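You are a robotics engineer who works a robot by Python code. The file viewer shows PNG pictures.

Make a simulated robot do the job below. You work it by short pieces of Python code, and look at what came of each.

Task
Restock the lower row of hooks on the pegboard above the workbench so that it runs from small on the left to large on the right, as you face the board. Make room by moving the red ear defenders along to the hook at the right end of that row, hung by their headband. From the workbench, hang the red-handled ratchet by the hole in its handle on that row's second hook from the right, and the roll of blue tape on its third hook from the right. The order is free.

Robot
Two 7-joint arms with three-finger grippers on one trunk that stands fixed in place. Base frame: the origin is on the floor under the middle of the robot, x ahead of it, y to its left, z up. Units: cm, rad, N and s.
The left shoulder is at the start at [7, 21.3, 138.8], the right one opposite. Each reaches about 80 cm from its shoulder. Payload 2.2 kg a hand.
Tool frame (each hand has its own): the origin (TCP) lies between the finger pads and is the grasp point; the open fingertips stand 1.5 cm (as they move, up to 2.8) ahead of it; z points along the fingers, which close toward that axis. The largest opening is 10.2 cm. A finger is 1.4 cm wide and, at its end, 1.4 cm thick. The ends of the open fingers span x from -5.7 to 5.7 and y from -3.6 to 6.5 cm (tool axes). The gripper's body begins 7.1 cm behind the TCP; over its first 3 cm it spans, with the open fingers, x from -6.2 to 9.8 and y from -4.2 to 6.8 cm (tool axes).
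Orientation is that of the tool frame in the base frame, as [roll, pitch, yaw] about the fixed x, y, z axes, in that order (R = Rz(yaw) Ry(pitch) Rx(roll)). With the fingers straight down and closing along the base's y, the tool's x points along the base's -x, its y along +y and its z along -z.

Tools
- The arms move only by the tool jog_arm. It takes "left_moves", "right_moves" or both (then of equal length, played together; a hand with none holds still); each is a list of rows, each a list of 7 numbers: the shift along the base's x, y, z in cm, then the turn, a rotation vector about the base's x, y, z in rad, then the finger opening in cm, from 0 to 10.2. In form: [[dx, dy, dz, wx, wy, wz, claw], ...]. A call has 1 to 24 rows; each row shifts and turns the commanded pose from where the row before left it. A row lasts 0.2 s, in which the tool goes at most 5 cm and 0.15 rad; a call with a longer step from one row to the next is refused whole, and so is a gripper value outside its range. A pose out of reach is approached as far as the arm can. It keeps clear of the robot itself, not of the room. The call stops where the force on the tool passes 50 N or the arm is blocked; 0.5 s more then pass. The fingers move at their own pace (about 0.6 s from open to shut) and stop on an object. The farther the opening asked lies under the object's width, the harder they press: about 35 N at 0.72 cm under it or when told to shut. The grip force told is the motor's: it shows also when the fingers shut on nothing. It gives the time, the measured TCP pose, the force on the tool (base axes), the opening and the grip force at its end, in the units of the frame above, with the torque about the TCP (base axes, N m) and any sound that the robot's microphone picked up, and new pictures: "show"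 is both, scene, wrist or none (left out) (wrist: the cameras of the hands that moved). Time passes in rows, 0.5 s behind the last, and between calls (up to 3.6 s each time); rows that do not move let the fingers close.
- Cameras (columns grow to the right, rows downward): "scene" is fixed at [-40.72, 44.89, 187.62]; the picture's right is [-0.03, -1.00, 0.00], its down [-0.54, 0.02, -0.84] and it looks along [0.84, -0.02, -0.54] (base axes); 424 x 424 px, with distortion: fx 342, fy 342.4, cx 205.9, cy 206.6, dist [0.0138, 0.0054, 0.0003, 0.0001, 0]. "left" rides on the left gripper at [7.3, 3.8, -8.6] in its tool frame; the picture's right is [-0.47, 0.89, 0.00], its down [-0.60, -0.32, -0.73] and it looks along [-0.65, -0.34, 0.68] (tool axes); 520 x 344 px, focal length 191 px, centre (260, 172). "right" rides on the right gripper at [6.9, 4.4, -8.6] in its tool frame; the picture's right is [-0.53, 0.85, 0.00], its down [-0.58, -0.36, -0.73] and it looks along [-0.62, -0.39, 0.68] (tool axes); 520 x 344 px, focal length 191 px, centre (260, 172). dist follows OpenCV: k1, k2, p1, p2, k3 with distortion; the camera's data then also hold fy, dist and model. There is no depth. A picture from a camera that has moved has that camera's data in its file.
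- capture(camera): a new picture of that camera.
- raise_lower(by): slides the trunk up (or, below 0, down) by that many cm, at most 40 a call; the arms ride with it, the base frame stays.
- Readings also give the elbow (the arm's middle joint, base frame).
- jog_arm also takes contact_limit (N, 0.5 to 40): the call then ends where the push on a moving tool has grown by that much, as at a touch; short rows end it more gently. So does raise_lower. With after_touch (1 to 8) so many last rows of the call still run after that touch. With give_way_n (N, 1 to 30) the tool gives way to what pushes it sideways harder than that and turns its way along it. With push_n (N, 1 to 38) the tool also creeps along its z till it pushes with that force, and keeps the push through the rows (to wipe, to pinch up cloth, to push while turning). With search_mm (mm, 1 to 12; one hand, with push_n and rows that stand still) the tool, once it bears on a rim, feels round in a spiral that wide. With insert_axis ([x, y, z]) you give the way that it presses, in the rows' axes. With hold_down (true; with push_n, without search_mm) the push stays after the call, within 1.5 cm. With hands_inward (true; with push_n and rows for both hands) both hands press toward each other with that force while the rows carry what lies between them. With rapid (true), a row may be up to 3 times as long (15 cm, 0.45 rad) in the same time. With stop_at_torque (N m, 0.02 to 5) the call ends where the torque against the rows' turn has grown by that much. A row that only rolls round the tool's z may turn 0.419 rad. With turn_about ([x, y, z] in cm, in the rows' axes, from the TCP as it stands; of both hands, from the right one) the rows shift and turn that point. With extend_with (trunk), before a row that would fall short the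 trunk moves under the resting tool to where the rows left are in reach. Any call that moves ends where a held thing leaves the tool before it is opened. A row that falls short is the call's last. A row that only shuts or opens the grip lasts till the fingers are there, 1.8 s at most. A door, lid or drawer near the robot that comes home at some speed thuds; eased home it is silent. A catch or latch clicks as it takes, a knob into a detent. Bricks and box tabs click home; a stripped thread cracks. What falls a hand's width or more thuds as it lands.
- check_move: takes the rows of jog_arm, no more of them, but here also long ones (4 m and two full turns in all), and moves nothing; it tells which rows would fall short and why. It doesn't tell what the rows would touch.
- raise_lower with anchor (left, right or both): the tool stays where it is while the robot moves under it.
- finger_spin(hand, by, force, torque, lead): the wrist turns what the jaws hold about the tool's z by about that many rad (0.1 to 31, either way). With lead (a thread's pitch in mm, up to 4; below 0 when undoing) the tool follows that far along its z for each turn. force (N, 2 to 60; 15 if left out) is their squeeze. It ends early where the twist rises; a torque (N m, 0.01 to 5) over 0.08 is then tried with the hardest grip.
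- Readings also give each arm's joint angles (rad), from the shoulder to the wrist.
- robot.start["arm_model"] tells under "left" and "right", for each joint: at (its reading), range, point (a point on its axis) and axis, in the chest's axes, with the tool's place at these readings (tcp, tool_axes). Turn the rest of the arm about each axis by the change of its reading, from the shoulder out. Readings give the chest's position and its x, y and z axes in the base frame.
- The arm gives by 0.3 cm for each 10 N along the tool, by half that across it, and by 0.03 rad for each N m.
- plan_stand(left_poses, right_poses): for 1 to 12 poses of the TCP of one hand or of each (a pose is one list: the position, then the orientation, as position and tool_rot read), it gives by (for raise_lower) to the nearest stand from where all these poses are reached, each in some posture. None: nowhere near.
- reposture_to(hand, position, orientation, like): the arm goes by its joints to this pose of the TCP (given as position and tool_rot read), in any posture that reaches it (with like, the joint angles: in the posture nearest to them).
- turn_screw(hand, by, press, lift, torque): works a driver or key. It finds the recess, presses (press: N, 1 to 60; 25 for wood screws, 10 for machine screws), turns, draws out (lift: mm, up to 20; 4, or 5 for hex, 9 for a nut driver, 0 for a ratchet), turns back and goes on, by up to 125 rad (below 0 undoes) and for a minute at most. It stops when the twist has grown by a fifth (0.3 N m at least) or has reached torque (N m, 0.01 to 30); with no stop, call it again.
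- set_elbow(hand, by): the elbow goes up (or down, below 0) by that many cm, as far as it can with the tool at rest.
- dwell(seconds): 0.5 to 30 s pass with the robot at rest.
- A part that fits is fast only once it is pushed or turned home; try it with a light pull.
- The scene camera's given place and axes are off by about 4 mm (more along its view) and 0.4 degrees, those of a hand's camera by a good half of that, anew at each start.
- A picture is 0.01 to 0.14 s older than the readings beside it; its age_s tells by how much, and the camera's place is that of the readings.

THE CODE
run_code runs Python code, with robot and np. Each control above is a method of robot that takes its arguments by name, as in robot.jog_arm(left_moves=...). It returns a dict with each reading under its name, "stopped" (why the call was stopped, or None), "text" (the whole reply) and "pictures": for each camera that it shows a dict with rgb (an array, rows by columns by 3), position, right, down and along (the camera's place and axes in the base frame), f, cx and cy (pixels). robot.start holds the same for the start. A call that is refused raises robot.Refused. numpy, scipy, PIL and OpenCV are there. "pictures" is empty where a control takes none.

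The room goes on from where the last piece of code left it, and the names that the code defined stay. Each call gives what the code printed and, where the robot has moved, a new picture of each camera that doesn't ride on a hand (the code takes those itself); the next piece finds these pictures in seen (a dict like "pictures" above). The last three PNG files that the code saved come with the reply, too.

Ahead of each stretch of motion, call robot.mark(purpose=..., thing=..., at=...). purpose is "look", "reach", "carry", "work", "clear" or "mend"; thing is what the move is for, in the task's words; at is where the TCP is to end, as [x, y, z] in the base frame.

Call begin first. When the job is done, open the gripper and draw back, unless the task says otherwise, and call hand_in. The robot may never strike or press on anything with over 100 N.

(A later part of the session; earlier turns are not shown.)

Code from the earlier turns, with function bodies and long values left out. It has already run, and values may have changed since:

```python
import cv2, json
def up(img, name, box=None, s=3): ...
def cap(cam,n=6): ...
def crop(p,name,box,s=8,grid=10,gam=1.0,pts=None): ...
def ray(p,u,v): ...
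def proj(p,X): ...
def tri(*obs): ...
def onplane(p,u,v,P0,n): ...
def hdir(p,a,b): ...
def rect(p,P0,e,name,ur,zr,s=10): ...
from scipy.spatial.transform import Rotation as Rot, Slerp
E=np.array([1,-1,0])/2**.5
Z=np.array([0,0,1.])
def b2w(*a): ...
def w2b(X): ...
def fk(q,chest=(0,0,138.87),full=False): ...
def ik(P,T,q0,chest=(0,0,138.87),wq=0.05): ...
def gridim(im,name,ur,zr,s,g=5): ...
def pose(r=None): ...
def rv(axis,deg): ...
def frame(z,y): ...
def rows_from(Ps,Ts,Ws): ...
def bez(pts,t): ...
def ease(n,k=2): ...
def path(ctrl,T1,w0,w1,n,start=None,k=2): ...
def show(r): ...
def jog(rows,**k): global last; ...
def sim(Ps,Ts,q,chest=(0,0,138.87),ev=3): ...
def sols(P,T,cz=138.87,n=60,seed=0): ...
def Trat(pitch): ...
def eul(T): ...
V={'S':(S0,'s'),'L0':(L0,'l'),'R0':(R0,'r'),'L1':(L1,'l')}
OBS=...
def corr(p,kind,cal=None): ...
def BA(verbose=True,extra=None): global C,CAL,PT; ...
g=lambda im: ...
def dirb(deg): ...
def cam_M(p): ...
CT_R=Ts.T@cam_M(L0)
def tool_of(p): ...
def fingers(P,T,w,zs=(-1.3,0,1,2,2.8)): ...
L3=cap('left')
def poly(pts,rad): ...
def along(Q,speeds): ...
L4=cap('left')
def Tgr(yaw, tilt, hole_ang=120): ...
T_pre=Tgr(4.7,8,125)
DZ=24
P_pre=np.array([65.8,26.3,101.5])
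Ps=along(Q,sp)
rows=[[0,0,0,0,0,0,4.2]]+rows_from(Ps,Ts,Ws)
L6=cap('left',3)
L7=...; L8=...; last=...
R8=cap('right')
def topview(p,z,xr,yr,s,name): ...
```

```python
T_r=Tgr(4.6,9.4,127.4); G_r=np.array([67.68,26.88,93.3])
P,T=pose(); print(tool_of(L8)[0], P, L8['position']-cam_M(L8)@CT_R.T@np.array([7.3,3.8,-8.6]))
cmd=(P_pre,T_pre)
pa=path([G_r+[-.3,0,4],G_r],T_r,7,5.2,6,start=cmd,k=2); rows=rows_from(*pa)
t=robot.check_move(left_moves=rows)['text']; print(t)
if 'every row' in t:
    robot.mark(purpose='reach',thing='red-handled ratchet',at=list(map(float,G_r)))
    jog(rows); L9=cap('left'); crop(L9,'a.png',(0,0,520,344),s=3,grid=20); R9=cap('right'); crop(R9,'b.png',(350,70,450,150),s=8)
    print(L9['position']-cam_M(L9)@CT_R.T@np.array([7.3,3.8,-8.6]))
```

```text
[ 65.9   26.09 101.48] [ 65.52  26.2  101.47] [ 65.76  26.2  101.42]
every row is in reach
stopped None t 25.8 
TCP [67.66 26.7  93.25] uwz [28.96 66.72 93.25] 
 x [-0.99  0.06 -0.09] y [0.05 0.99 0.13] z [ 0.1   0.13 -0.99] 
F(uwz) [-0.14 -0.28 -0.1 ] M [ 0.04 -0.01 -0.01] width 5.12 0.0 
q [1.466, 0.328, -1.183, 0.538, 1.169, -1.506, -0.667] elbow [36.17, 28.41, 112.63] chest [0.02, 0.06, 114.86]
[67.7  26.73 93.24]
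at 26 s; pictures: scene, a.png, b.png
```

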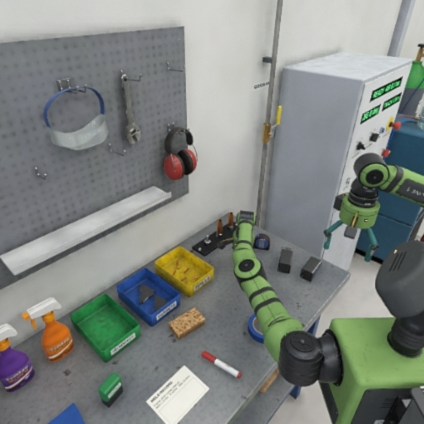

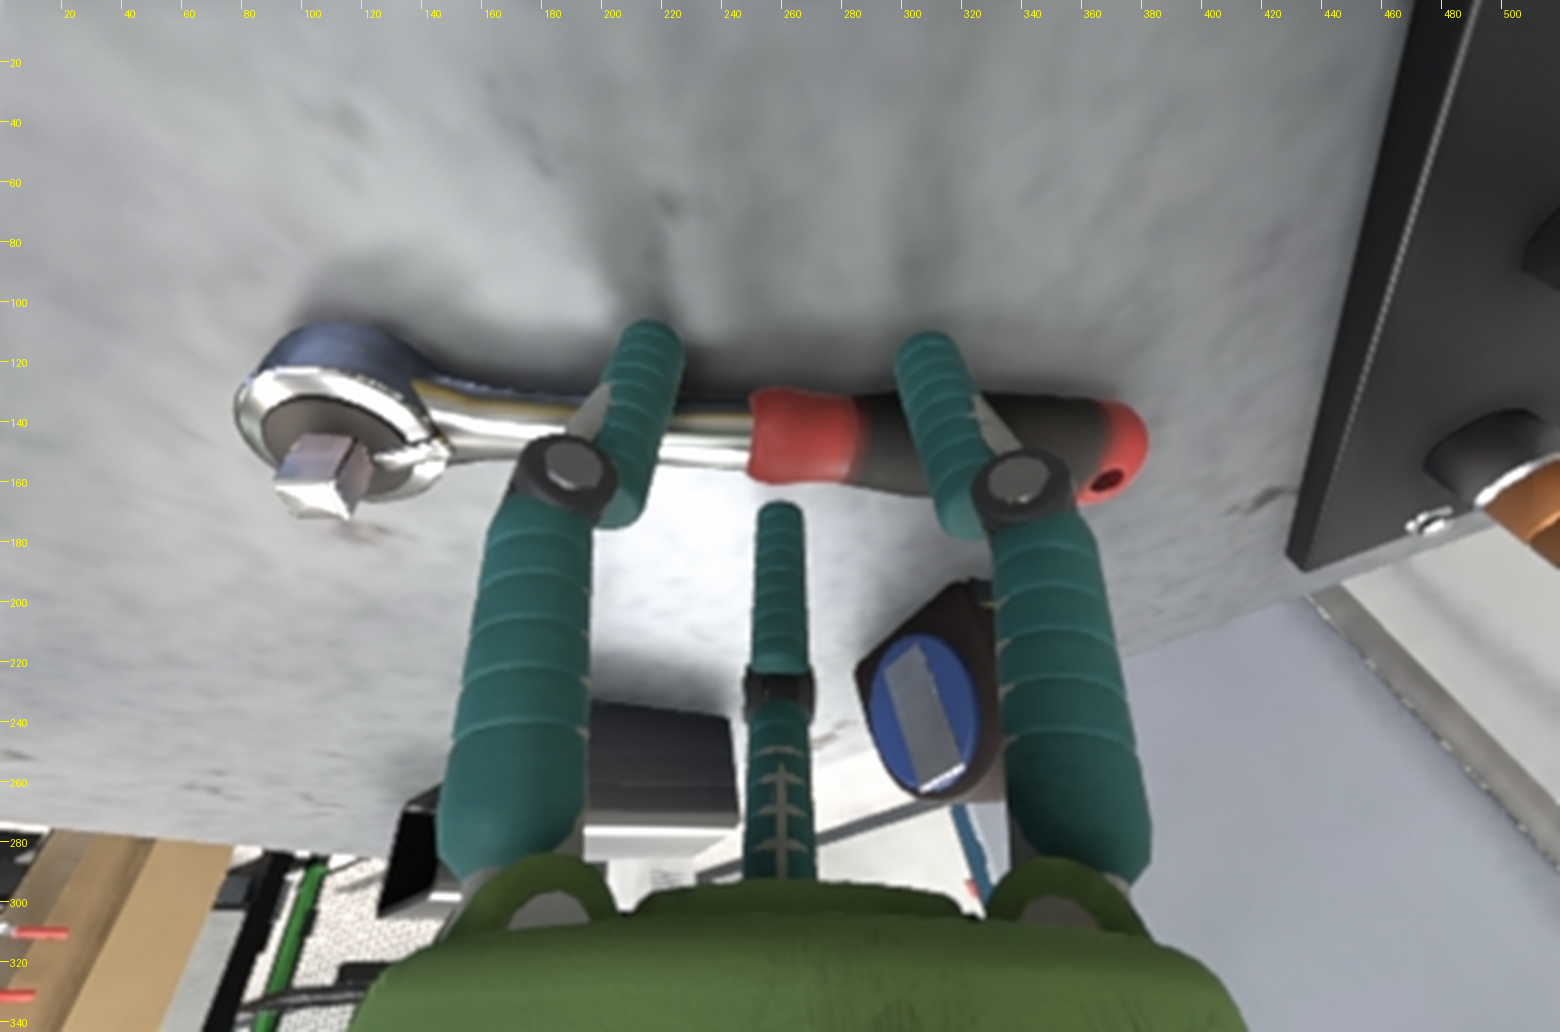

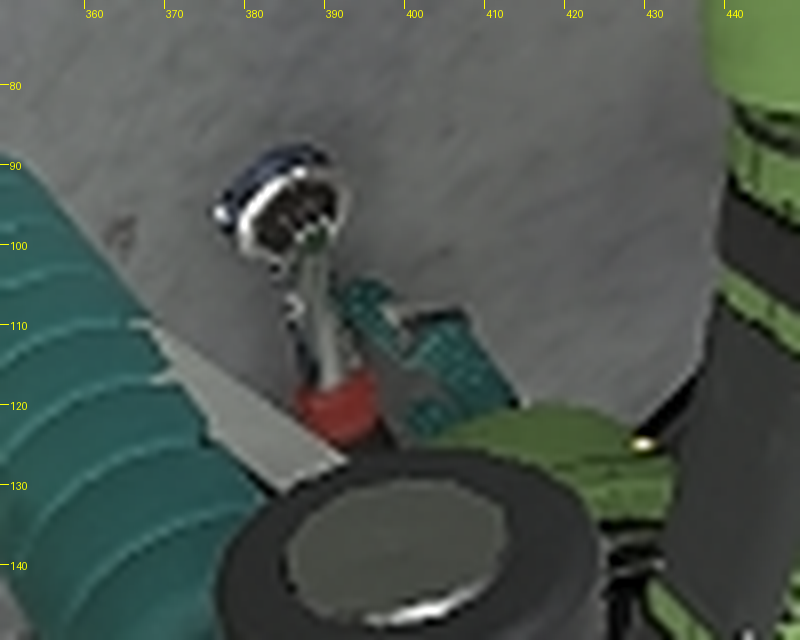

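```python
CT_P=np.array([7.3,3.8,-8.6])
def blob(p,box,thr=None):
    a=p['rgb'][box[1]:box[3],box[0]:box[2]].astype(np.float32); s=8
    r=cv2.resize(a[...,0],None,fx=s,fy=s,interpolation=cv2.INTER_CUBIC)
    c=r[r.shape[0]//2,r.shape[1]//2]; thr=thr or (c+np.percentile(r,70))/2
    n,lab=cv2.connectedComponents((r<thr).astype(np.uint8)); m=lab==lab[r.shape[0]//2,r.shape[1]//2]
    ys,xs=np.nonzero(m); cs=cv2.findContours(m.astype(np.uint8),cv2.RETR_EXTERNAL,cv2.CHAIN_APPROX_NONE)[0][0][:,0]
    return ((xs.mean()+.5)/s-.5+box[0],(ys.mean()+.5)/s-.5+box[1]),m.sum()/s/s,(cs+.5)/s-.5+box[:2]
h9,ar,cs=blob(L9,(360,152,377,166)); print(h9,ar); h8,ar,cs8=blob(L8,(342,94,357,109)); print(h8,ar)
V['L9']=(L9,'l'); OBS['hole']['L9']=h9; OBS['hole']['L8']=h8; OBS['spot4']['L9']=(422.5,165); OBS['sq']['L9']=(104,165)
OBS['h2tip']['L6']=(497.7,164.2); OBS['h2bend']['L6']=(507,142.5); OBS['h2knee']['L6']=(455,101.7)
BA(['h2','hole','spot','sq','h3tip'])
pp=np.array([onplane(C['L9'],*uv,PT['hole'],Z) for uv in cs])-PT['hole']; print(pp.min(0),pp.max(0))
crop(L9,'a.png',(335,120,395,175),s=18,gam=.6,grid=5)
crop(L9,'b.png',(70,90,390,190),s=4,pts=proj(C['L9'],fingers(*tool_of(L9),3.06,zs=(2.1,))))
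```

```text
(np.float64(368.232533269962), np.float64(159.74481147021547)) 49.3125
(np.float64(346.23275587324713), np.float64(99.34732972136223)) 85.796875
s [-0.04  0.14 -0.32] [-0.14  0.26  0.05]
l [-0.2  -0.19  0.21] [0.18 0.07 0.06]
r [0.11 0.08 0.02] [-0.21  0.28  0.15]
h3tipR [ 72.46  47.08 146.88] uwz [ 17.95  84.52 146.88] {'S': [-0.0, -0.4], 'L0': [-0.1, -0.4], 'L1': [0.3, 0.4], 'L4': [0.0, -0.2]}
h3tipL [ 70.93  48.66 146.91] uwz [ 15.74  84.56 146.91] {'S': [-0.2, -0.1], 'L0': [-0.0, -0.4], 'L1': [0.4, 0.3], 'L4': [-0.1, -0.1]}
spot [58.   21.21 89.83] uwz [26.01 56.01 89.83] {'S': [-0.1, 0.1], 'L0': [0.0, -0.1], 'R0': [-0.1, 0.3], 'L7': [0.2, 0.0], 'L8': [-0.2, 0.0]}
spot2 [32.28 29.53 90.11] uwz [ 1.94 43.71 90.11] {'S': [0.1, 0.0], 'L0': [0.2, 0.0]}
spot3 [34.89  9.24 90.03] uwz [18.14 31.2  90.03] {'S': [-0.2, 0.1], 'L0': [0.2, -0.2], 'L7': [0.0, 0.4]}
hole [75.92 27.18 92.5 ] uwz [34.46 72.9  92.5 ] {'S': [0.1, -0.2], 'L0': [0.4, 0.2], 'R0': [0.1, -0.2], 'L7': [-0.6, -0.6], 'L8': [2.1, 1.0], 'L9': [-0.6, -0.4]}
h2tip [ 53.67  65.82 146.88] uwz [ -8.59  84.49 146.88] {'S': [0.0, 0.1], 'L1': [-0.4, -0.5], 'L6': [-0.1, 0.5]}
h2bend [ 54.27  66.41 145.22] uwz [ -8.58  85.33 145.22] {'S': [0.1, 0.2], 'L1': [0.3, -0.5], 'L3': [-0.3, -0.5], 'L6': [0.1, 1.1]}
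sq [59.22 25.79 93.1 ] uwz [23.64 60.11 93.1 ] {'L7': [0.3, -0.0], 'L8': [-0.3, -0.0], 'L9': [0.1, 0.0]}
spot4 [86.62 25.1  90.12] uwz [43.5  78.99 90.12] {'L7': [0.4, -0.4], 'L8': [-0.9, 0.7], 'L9': [0.4, -0.3]}
h2knee [ 58.97  71.17 144.86] uwz [ -8.62  92.02 144.86] {'S': [-0.1, -0.0], 'L1': [-0.3, -0.6], 'L3': [-0.1, 1.6], 'L4': [-0.3, -0.6], 'L6': [0.1, -0.2]}
[-0.34 -0.4   0.  ] [0.49 0.33 0.  ]
at 26 s; pictures: a.png, b.png
```

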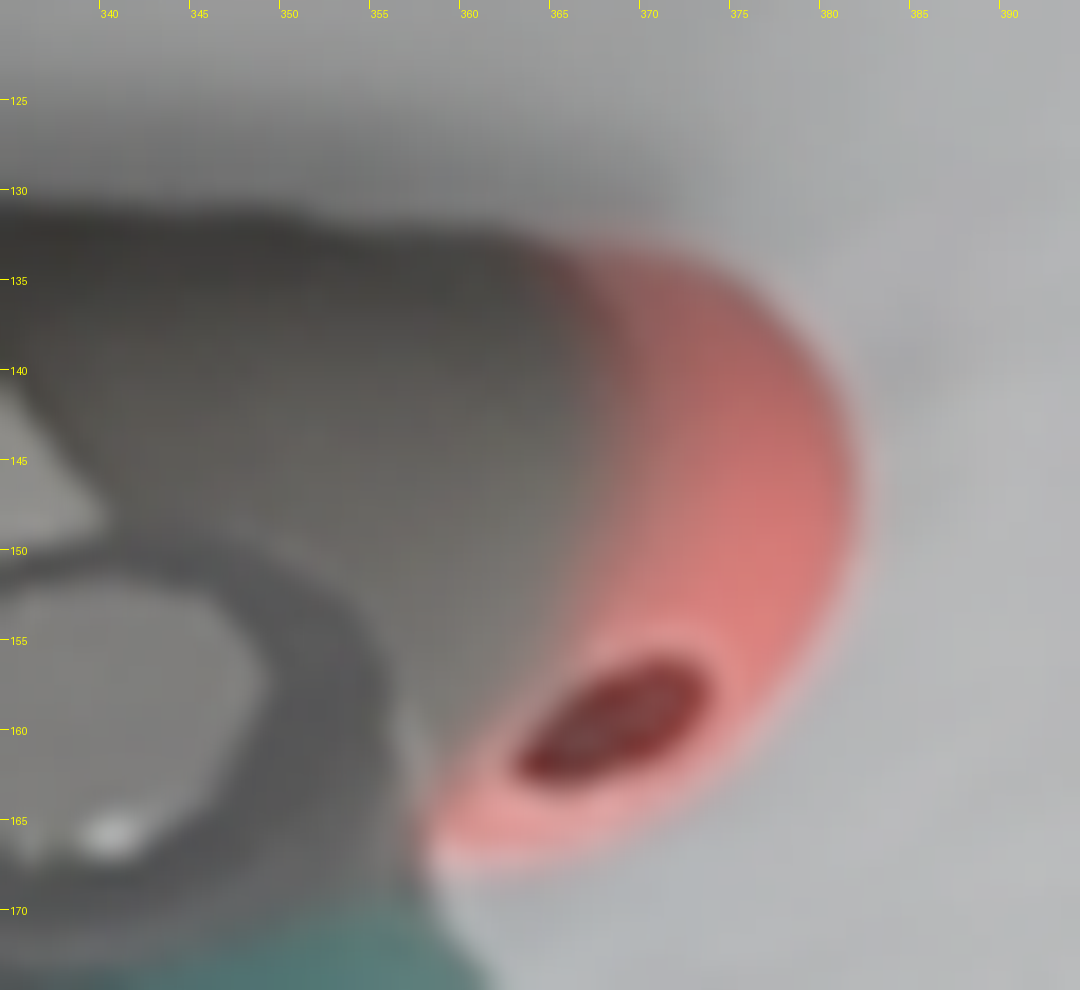

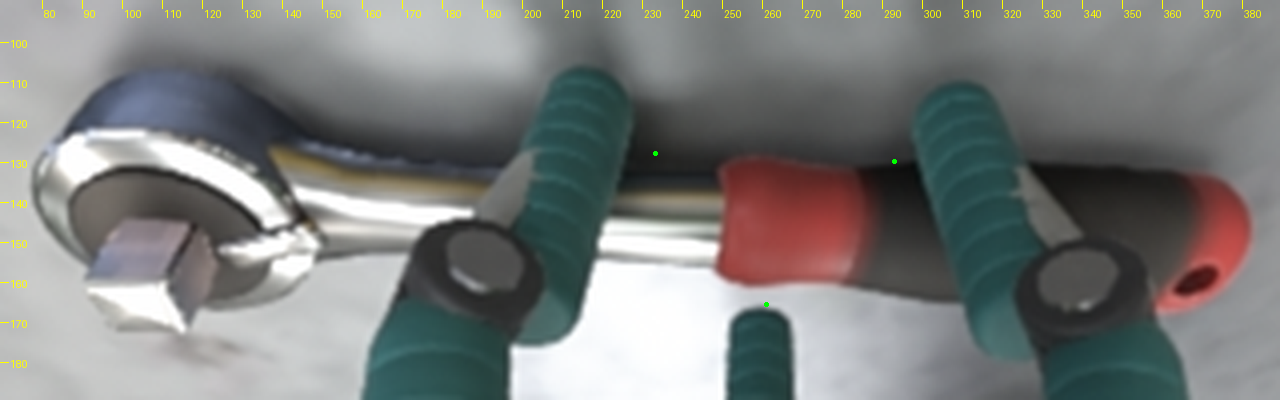

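```python
OBS['hole']['L8']=(349.3,101.3); BA(['h2','hole','spot','sq'])
jog([[0,0.12,0,0,0,0,3.6],[0,0,0,0,0,0,0]],show='wrist')
P,T=pose(); pc=last['pictures']['left']; print(T.T@(pc['position']-P), Rot.from_matrix(T.T@cam_M(pc)@CT_R.T).as_rotvec()*57.3)
L10=cap('left'); crop(L10,'a.png',(0,0,520,344),s=3,grid=20)
c=corr(L10,'l'); print(proj(c,PT['hole']),proj(c,PT['sq']))
crop(L10,'b.png',(70,90,390,190),s=4,pts=[proj(c,PT['hole']),proj(c,PT['sq'])])
```

```text
s [-0.08  0.12 -0.32] [-0.15  0.28  0.04]
l [-0.21 -0.21  0.22] [0.14 0.08 0.05]
r [0.1  0.08 0.02] [-0.23  0.23  0.18]
spot [58.   21.2  89.81] uwz [26.02 56.   89.81] {'S': [-0.1, 0.1], 'L0': [-0.0, -0.2], 'R0': [-0.0, 0.2], 'L7': [0.2, -0.0], 'L8': [-0.1, 0.1]}
spot2 [32.32 29.51 90.06] uwz [ 1.98 43.72 90.06] {'S': [0.1, 0.0], 'L0': [0.2, 0.0]}
spot3 [34.9   9.22 90.03] uwz [18.16 31.2  90.03] {'S': [-0.2, 0.1], 'L0': [0.1, -0.2], 'L7': [0.0, 0.4]}
hole [76.11 27.08 92.39] uwz [34.67 72.97 92.39] {'S': [0.2, -0.3], 'L0': [0.2, 0.3], 'R0': [-0.0, 0.0], 'L7': [0.1, -0.0], 'L8': [-0.2, -0.2], 'L9': [-0.0, 0.0]}
h2tip [ 53.69  65.83 146.87] uwz [ -8.58  84.52 146.87] {'S': [0.0, 0.1], 'L1': [-0.4, -0.5], 'L6': [-0.1, 0.5]}
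h2bend [ 54.29  66.42 145.21] uwz [ -8.58  85.36 145.21] {'S': [0.1, 0.2], 'L1': [0.3, -0.5], 'L3': [-0.3, -0.5], 'L6': [0.1, 1.1]}
sq [59.21 25.78 93.06] uwz [23.64 60.1  93.06] {'L7': [0.3, -0.1], 'L8': [-0.3, 0.0], 'L9': [0.1, 0.0]}
spot4 [86.62 25.09 90.1 ] uwz [43.51 78.99 90.1 ] {'L7': [0.4, -0.5], 'L8': [-0.9, 0.7], 'L9': [0.4, -0.2]}
h2knee [ 58.99  71.18 144.86] uwz [ -8.61  92.04 144.86] {'S': [-0.1, -0.1], 'L1': [-0.3, -0.5], 'L3': [-0.1, 1.6], 'L4': [-0.3, -0.6], 'L6': [0.1, -0.2]}
stopped None t 26.5 
TCP [67.73 26.81 93.22] uwz [28.93 66.85 93.22] 
 x [-0.99  0.06 -0.1 ] y [0.04 0.99 0.13] z [ 0.11  0.12 -0.99] 
F(uwz) [ 0.21 -0.35 -0.1 ] M [-0.01 -0.    0.03] width 2.95 34.9 
q [1.464, 0.332, -1.178, 0.534, 1.175, -1.504, -0.672] elbow [36.36, 28.43, 113.01] chest [-0.0, 0.07, 114.86]
[ 7.33  3.74 -8.65] [0.05 0.12 0.07]
[368.21 160.34] [105.99 165.88]
at 26 s; pictures: scene, a.png, b.png
```

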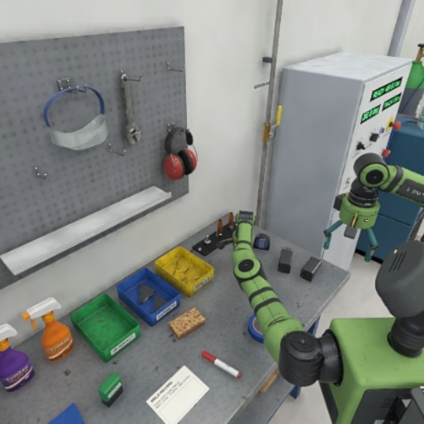

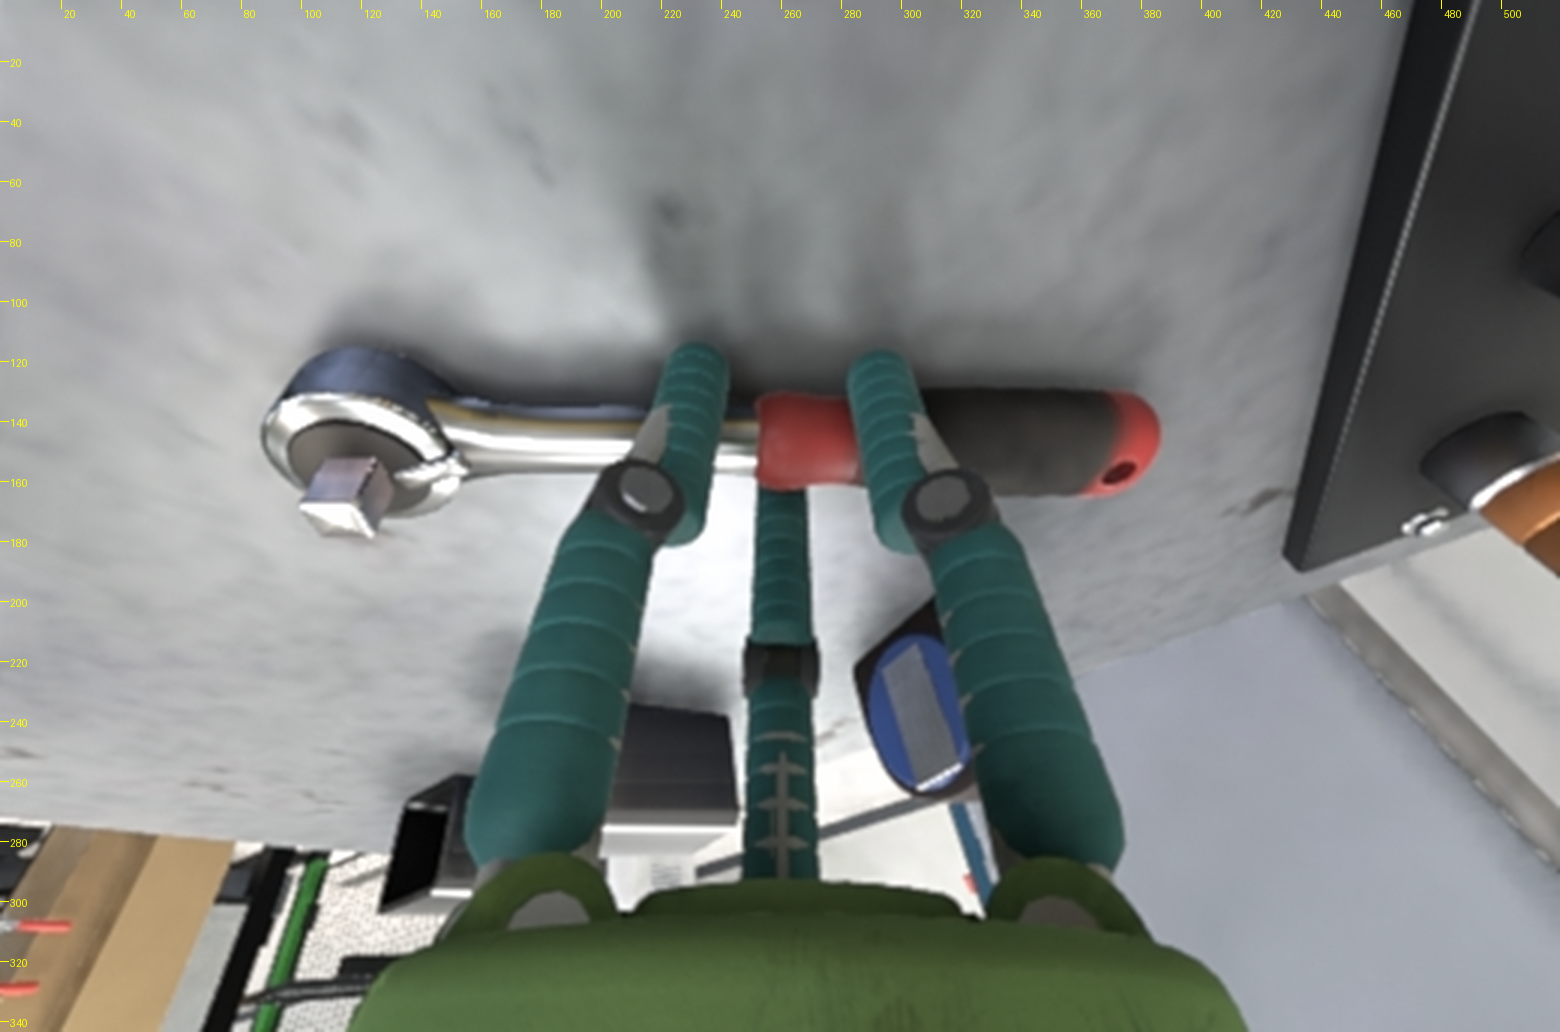

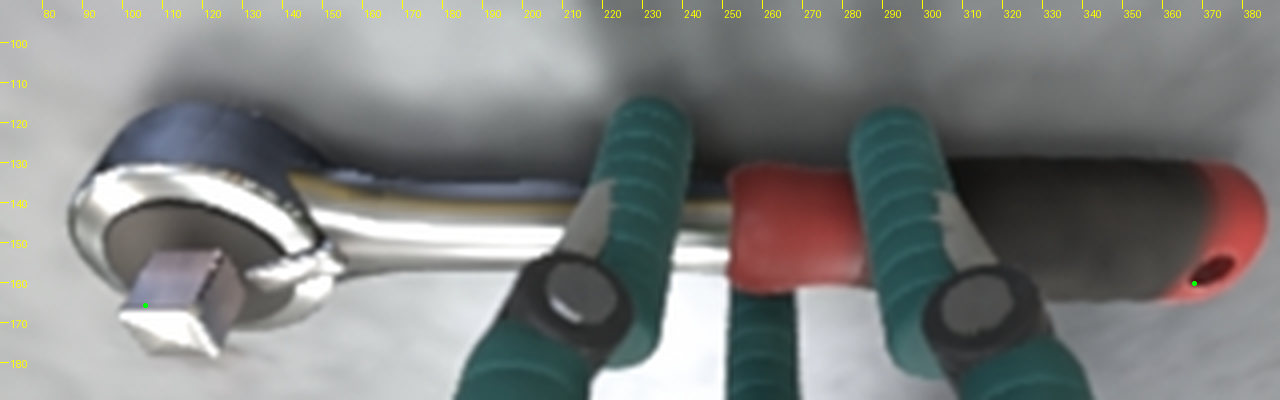

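```python
h10,ar,cs=blob(L10,(366,151,380,163)); print(h10,ar)
c10=corr(L10,'l')
H10=onplane(c10,*h10,PT['hole'],Z); Q10=onplane(c10,112.3,172.3,PT['sq'],Z); print(H10,Q10,np.linalg.norm(H10-Q10),np.linalg.norm(PT['hole']-PT['sq']))
# handle section from silhouettes
from scipy.ndimage import map_coordinates, gaussian_filter1d
a0=PT['hole']-PT['sq']; a0[2]=0; a0/=np.linalg.norm(a0); l0=np.cross(Z,a0)
def edges(c,O,a,l,ds=(-.3,0,.3)):
    t=np.linspace(-2.6,2.6,521); pr=0
    for d in ds:
        uv=proj(c,O+d*a+t[:,None]*l); pr=pr+map_coordinates(c['rgb'].astype(float).mean(2),[uv[:,1],uv[:,0]],order=3)
    gr=gaussian_filter1d(pr,5,order=1); return t[np.argmin(gr[:200])],t[320+np.argmax(gr[320:])]
for back in (1.3,1.6):
    O=PT['hole']-back*a0; O[2]=91.2; eqs=[]
    for v in ['L7','L8','L9','R0']:
        e_=edges(C[v],O,a0,l0); cp=C[v]['position']-O; cp=np.array([cp@l0,cp[2]]); print(v,e_,np.degrees(np.arctan2(*cp)))
a1=H10-Q10; a1[2]=0; a1/=np.linalg.norm(a1); l1=np.cross(Z,a1)
O=H10-1.5*a1; O[2]=91.2; cp=c10['position']-O; print(edges(c10,O,a1,l1),np.degrees(np.arctan2(cp@l1,cp[2])))
crop(L10,'a.png',(80,110,170,185),s=10)
crop(L9,'b.png',(70,100,160,175),s=10)
```

```text
(np.float64(370.55849198396794), np.float64(156.0005511022044)) 77.96875
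[75.98 27.52 92.39] [59.37 25.29 93.06] 16.770739118325242 16.967741622632087
L7 (np.float64(-1.5), np.float64(1.3900000000000001)) 10.693110243419447
L8 (np.float64(-0.8700000000000001), np.float64(1.48)) 23.6587547350203
L9 (np.float64(-2.48), np.float64(1.6199999999999997)) 39.792030517107904
R0 (np.float64(-1.46), np.float64(1.4700000000000002)) -10.316136546265733
L7 (np.float64(-1.51), np.float64(1.3900000000000001)) 10.693110243419444
L8 (np.float64(-0.8300000000000001), np.float64(1.48)) 23.658754735020295
L9 (np.float64(-2.5100000000000002), np.float64(1.6300000000000003)) 39.7920305171079
R0 (np.float64(-1.45), np.float64(1.4600000000000004)) -10.316136546265737
(np.float64(-2.0700000000000003), np.float64(1.56)) 40.93553501954627
at 26 s; pictures: a.png, b.png
```

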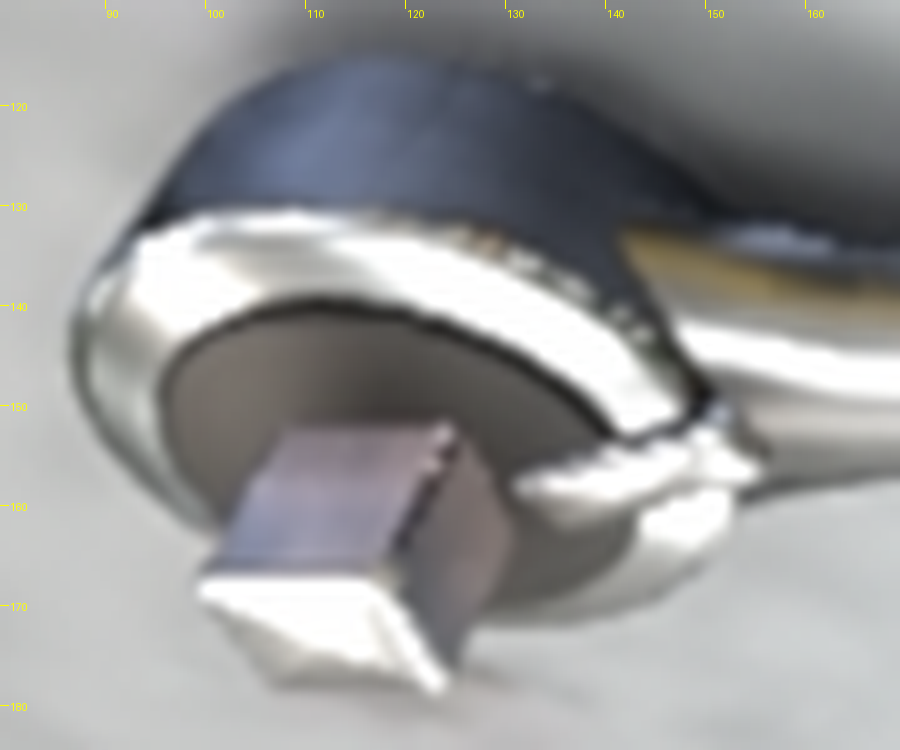

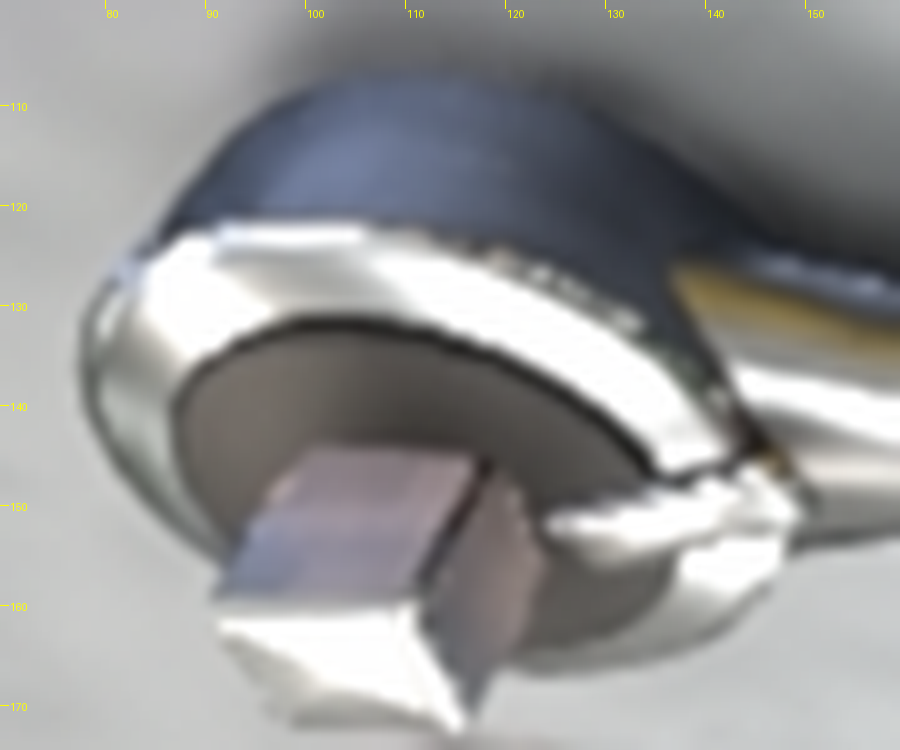

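```python
print([w2b(onplane(C['S'],*uv,PT['shelf'],E)) for uv in [(153,185.3),(166.5,192.5),(170,191.3),(170.7,196.3)]])
def holepx(p,guess):
    x,y=int(round(guess[0])),int(round(guess[1])); box=(x-8,y-7,x+9,y+8)
    a=p['rgb'][y-1:y+2,x-1:x+2,0].mean(); h,ar,cs=blob(p,box,thr=a+22); return np.array(h),ar
print(holepx(L9,(368,160)),holepx(L10,(372.7,156.7)))
h10=holepx(L10,(372.7,156.7))[0]
H10=onplane(c10,*h10,PT['hole'],Z); Q10=onplane(c10,112.0,172.0,PT['sq'],Z); print(H10,Q10,np.linalg.norm(H10-Q10),np.linalg.norm(PT['hole']-PT['sq']))
robot.mark(purpose='carry',thing='red-handled ratchet',at=list(map(float,b2w(-9,87.5,137))))
last=robot.raise_lower(by=25); show(last)
L11=cap('left'); print(holepx(L11,h10)); crop(L11,'a.png',(0,0,520,344),s=3,grid=20); crop(L11,'b.png',(80,110,170,185),s=10)
```

```text
[array([  7.21,  93.21, 125.44]), array([  7.21,  85.65, 125.37]), array([  7.21,  83.67, 126.66]), array([  7.21,  83.45, 124.69])]
(array([368.19, 159.9 ]), np.float64(32.421875)) (array([372.17, 157.37]), np.float64(37.59375))
[76.23 27.4  92.39] [59.36 25.31 93.06] 17.0081184823337 16.967741622632087
stopped the held thing left the tool; the commanded pose is now the measured one t 28.3 
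TCP [ 67.54  26.59 101.66] uwz [ 28.96  66.56 101.66] 
 x [-0.99  0.06 -0.1 ] y [0.05 0.99 0.13] z [ 0.11  0.12 -0.99] 
F(uwz) [-0.07  0.07 -0.3 ] M [ 0.01 -0.03 -0.01] width 0.0 35.4 
q [1.473, 0.333, -1.196, 0.539, 1.19, -1.504, -0.668] elbow [36.43, 28.78, 121.22] chest [-0.02, -0.02, 122.82]
(array([372., 157.]), np.float64(255.0))
at 28 s; pictures: scene, a.png, b.png
```

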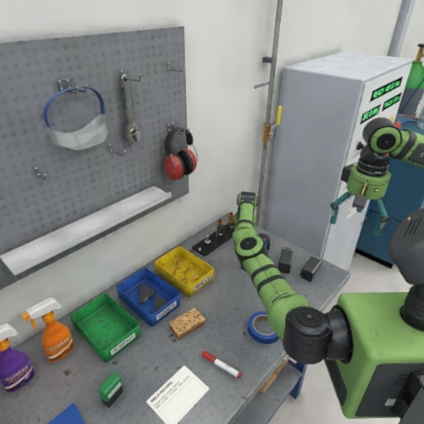

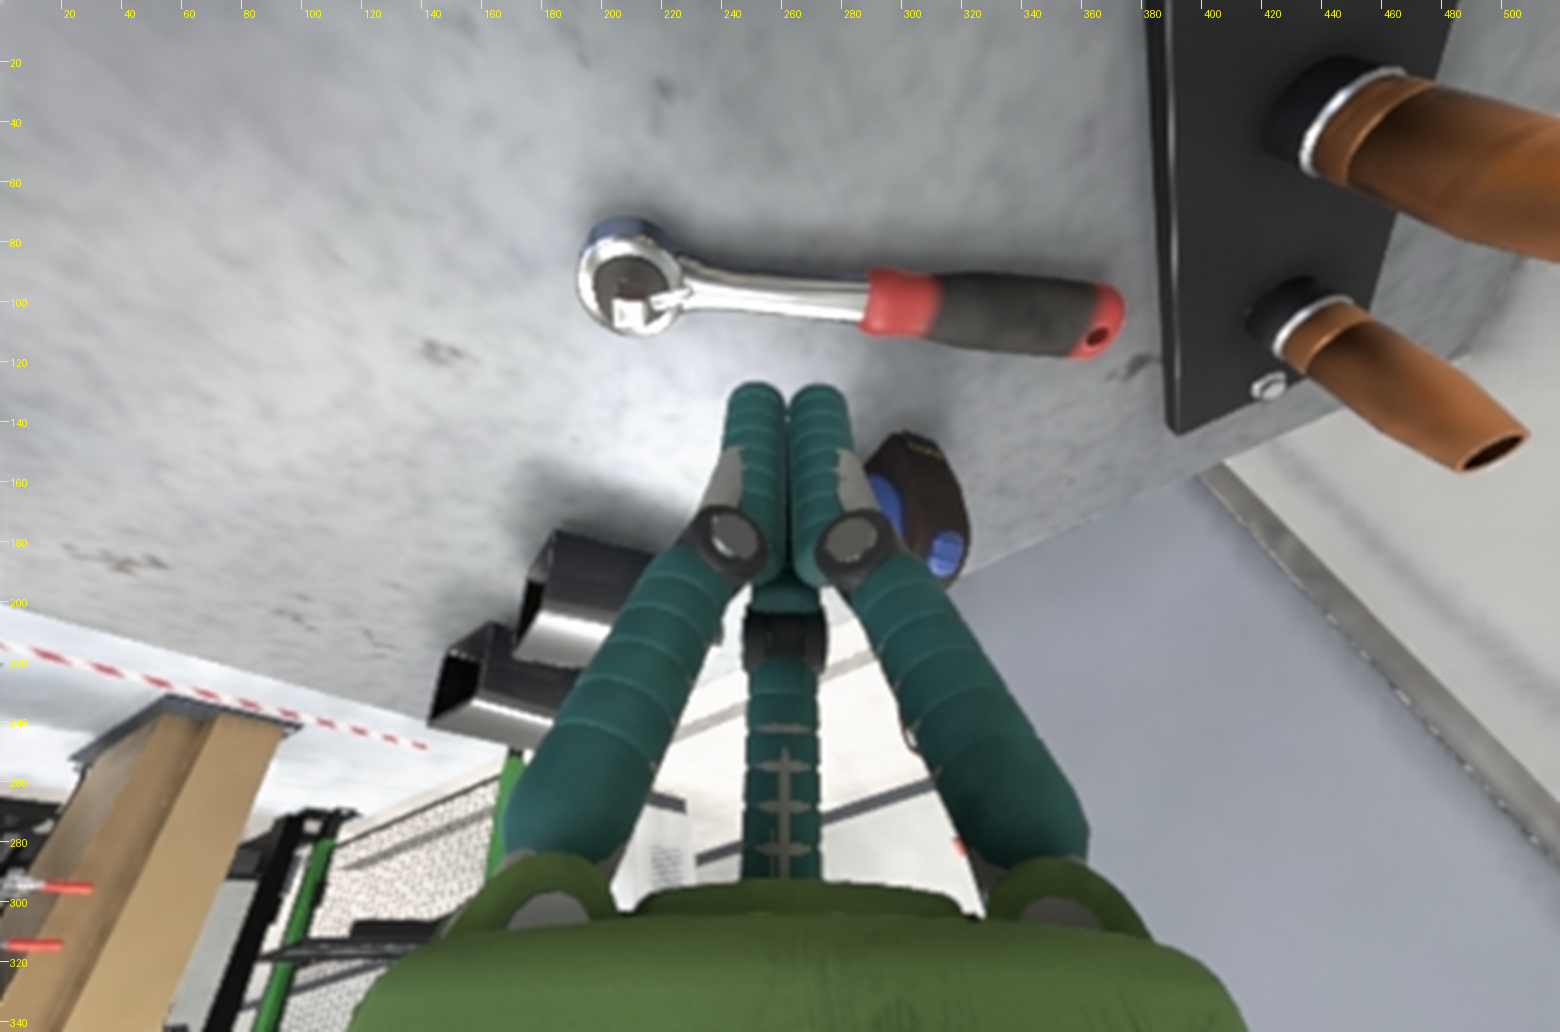

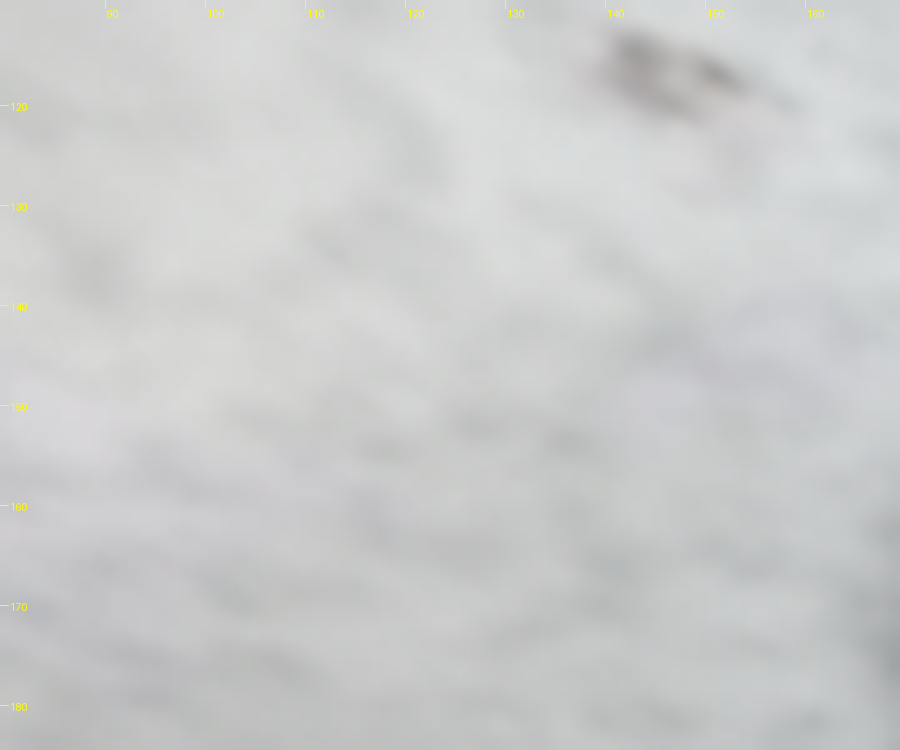

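```python
print(last['text'])
c11=corr(L11,'l'); S11=cap('scene'); R11=cap('right')
h11=holepx(L11,(365.5,111.5))[0]; print(h11)
H11=onplane(c11,*h11,PT['hole'],Z); Q11=onplane(c11,210,104,PT['sq'],Z); print(H11,Q11,np.linalg.norm(H11-Q11))
def rings(P,T,w,zs,rad=.7,n=16):
    r=w/2+.7; return np.array([P+T@np.array([r*np.cos(a)+rad*np.cos(b),r*np.sin(a)+rad*np.sin(b),z]) for a in np.radians([90,-30,210]) for z in zs for b in np.linspace(0,2*np.pi,n,endpoint=False)])
crop(L9,'a.png',(170,95,350,240),s=7,pts=proj(C['L9'],rings(*tool_of(L9),5.12,(2.8,-1.3))))
crop(L11,'b.png',(180,60,390,210),s=6,pts=proj(c11,rings(*tool_of(L11),0.1,(2.6,))))
crop(R11,'c.png',(340,60,460,160),s=9,pts=proj(corr(R11,'r'),fingers(*tool_of(L11),0.1,zs=(0,2.6))))
```

```text
time_s: 28.3
left_position: [67.54, 26.59, 101.66]
left_tool_rot: [3.012, 0.101, 2.294]
left_force: [0.0, 0.1, -0.3]
left_torque: [-0.01, -0.03, -0.01]
left_width: 0.0
left_finger_force: 35.4
left_joint angles: [1.473, 0.333, -1.196, 0.539, 1.19, -1.504, -0.668]
left_elbow: [36.43, 28.78, 121.22]
right_position: [28.16, 5.18, 139.63]
right_tool_rot: [3.138, 0.003, 3.137]
right_force: [0.1, -0.3, 2.0]
right_torque: [0.06, 0.08, 0.03]
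right_width: 9.99
right_finger_force: 0.0
right_joint angles: [2.618, 0.035, -1.55, 1.218, -0.56, 1.913, -1.751]
right_elbow: [22.11, -19.54, 149.21]
trunk travel left (down, up): [-76.3, 17.7]
chest position: [-0.02, -0.02, 122.82]
chest axes: [[1.0, 0.0, -0.0001], [0.0, 1.0, 0.0003], [0.0001, -0.0003, 1.0]]
stopped: the held thing left the tool; the commanded pose is now the measured one
[361.67 109.59]
[80.76 27.2  92.39] [64.45 25.59 93.06] 16.393573783314704
at 28 s; pictures: a.png, b.png, c.png
```

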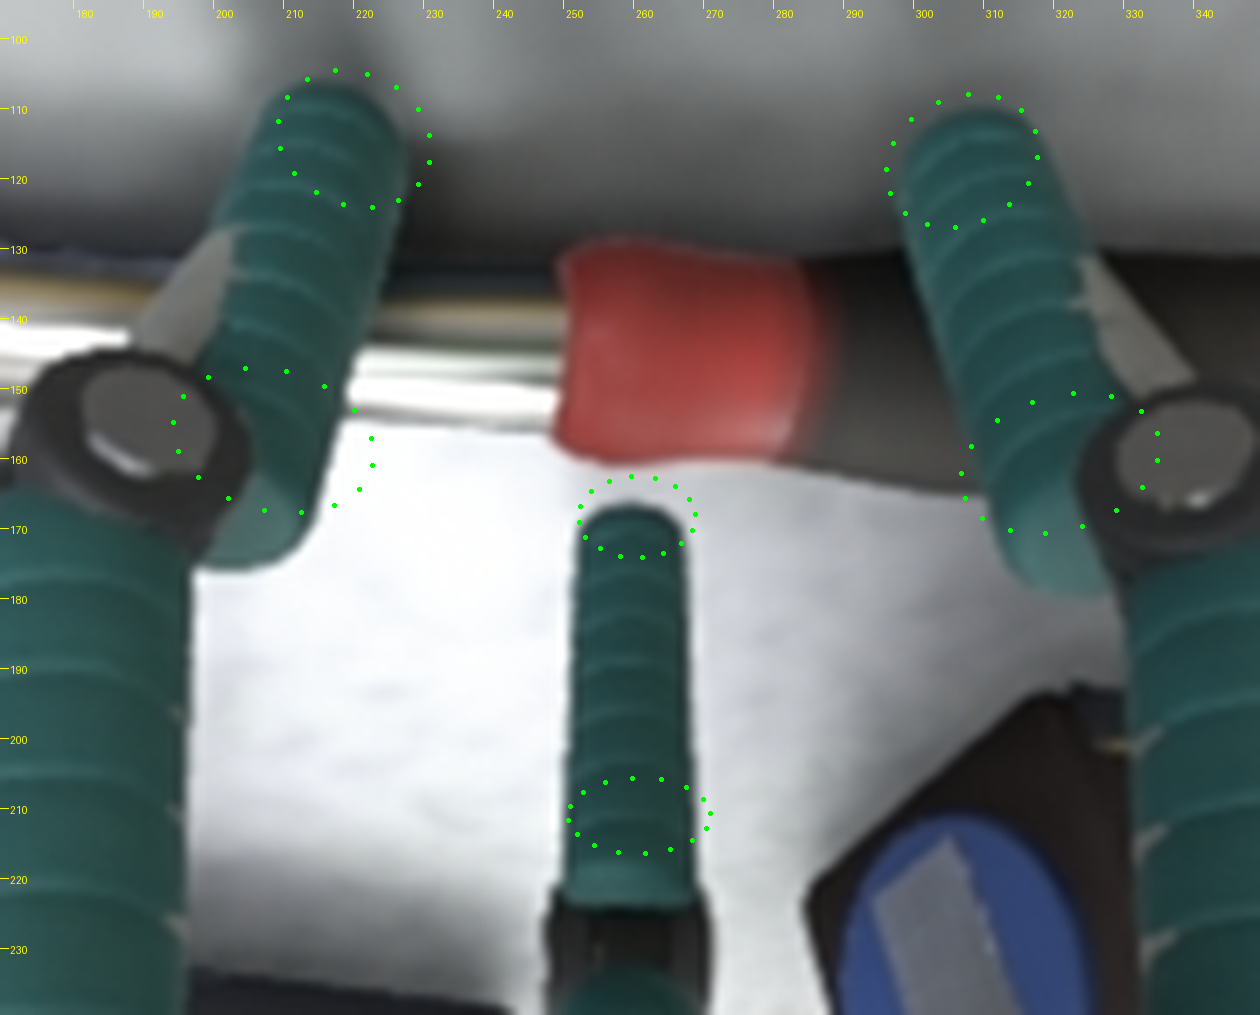

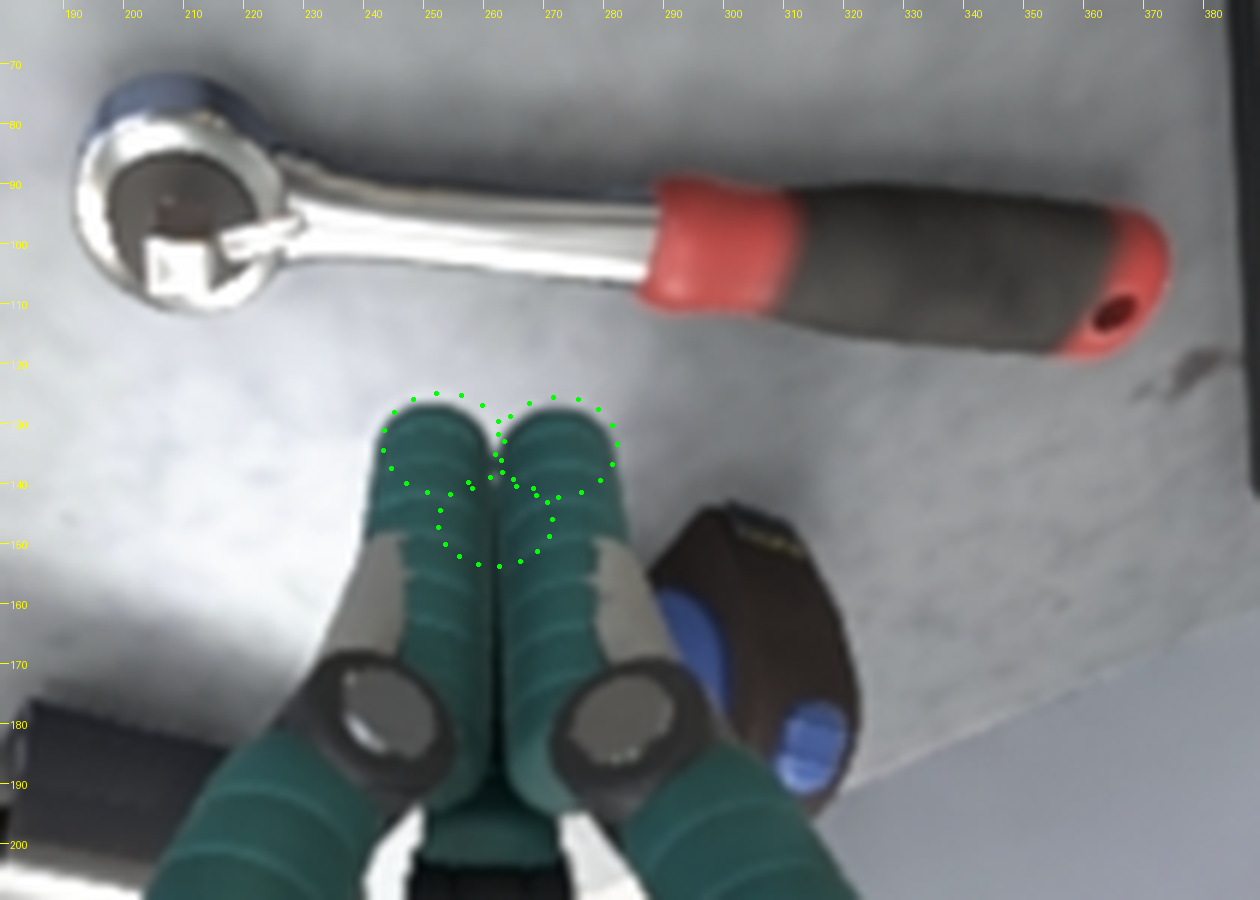

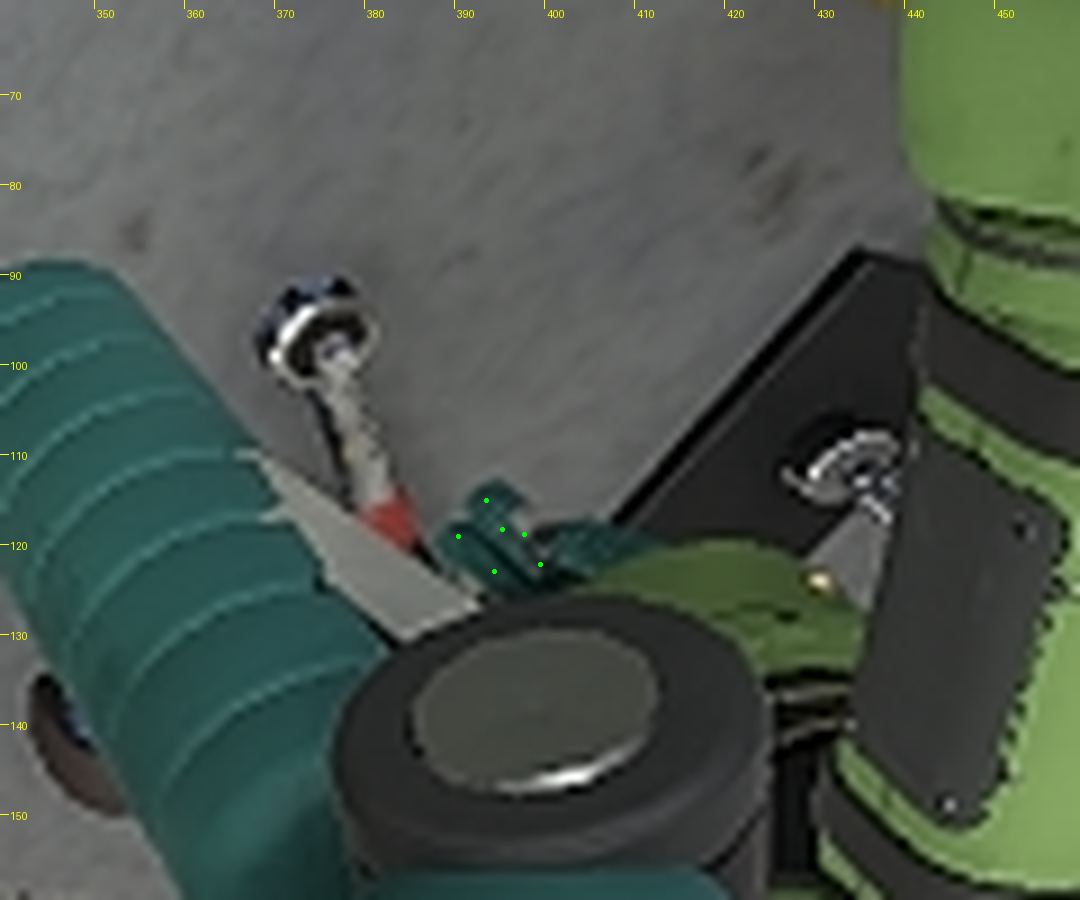

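```python
def holepx(p,guess):
    s=8; x,y=int(round(guess[0])),int(round(guess[1])); box=(x-8,y-7,x+9,y+8)
    r=cv2.resize(p['rgb'][box[1]:box[3],box[0]:box[2],0].astype(np.float32),None,fx=s,fy=s,interpolation=cv2.INTER_CUBIC)
    cy,cx=r.shape[0]//2,r.shape[1]//2; best=None
    for d in np.arange(6,40,3):
        n,lab=cv2.connectedComponents((r<r[cy,cx]+d).astype(np.uint8)); m=lab==lab[cy,cx]
        if m[0].any() or m[-1].any() or m[:,0].any() or m[:,-1].any(): break
        ys,xs=np.nonzero(m); best=(np.array([(xs.mean()+.5)/s-.5+box[0],(ys.mean()+.5)/s-.5+box[1]]),m.sum()/s/s)
    return best
h11=holepx(L11,(365.3,111.5))[0]; H11=onplane(c11,*h11,PT['hole'],Z); Q11=onplane(c11,209.5,104,PT['sq'],Z); print(h11,H11,Q11,np.linalg.norm(H11-Q11),np.degrees(np.arctan2(*(H11-Q11)[[1,0]])))
print('spot check',onplane(c11,146.5,117.5,PT['spot'],Z),PT['spot'],onplane(c11,378.5,121,PT['spot4'],Z),PT['spot4'])
topview(c11,91.1,(61,84),(22,31),60,'a.png'); print(tool_of(L11))
```

```text
[364.76 111.78] [81.33 27.01 92.39] [64.41 25.59 93.06] 16.99663811224435 4.805450245920638
spot check [58.05 21.16 89.81] [58.   21.2  89.81] [86.74 25.05 90.1 ] [86.62 25.09 90.1 ]
(array([ 67.6 ,  26.83, 101.63]), array([[-0.66,  0.73,  0.16],
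       [ 0.74,  0.67,  0.01],
       [-0.1 ,  0.13, -0.99]]))
at 28 s; pictures: a.png
```

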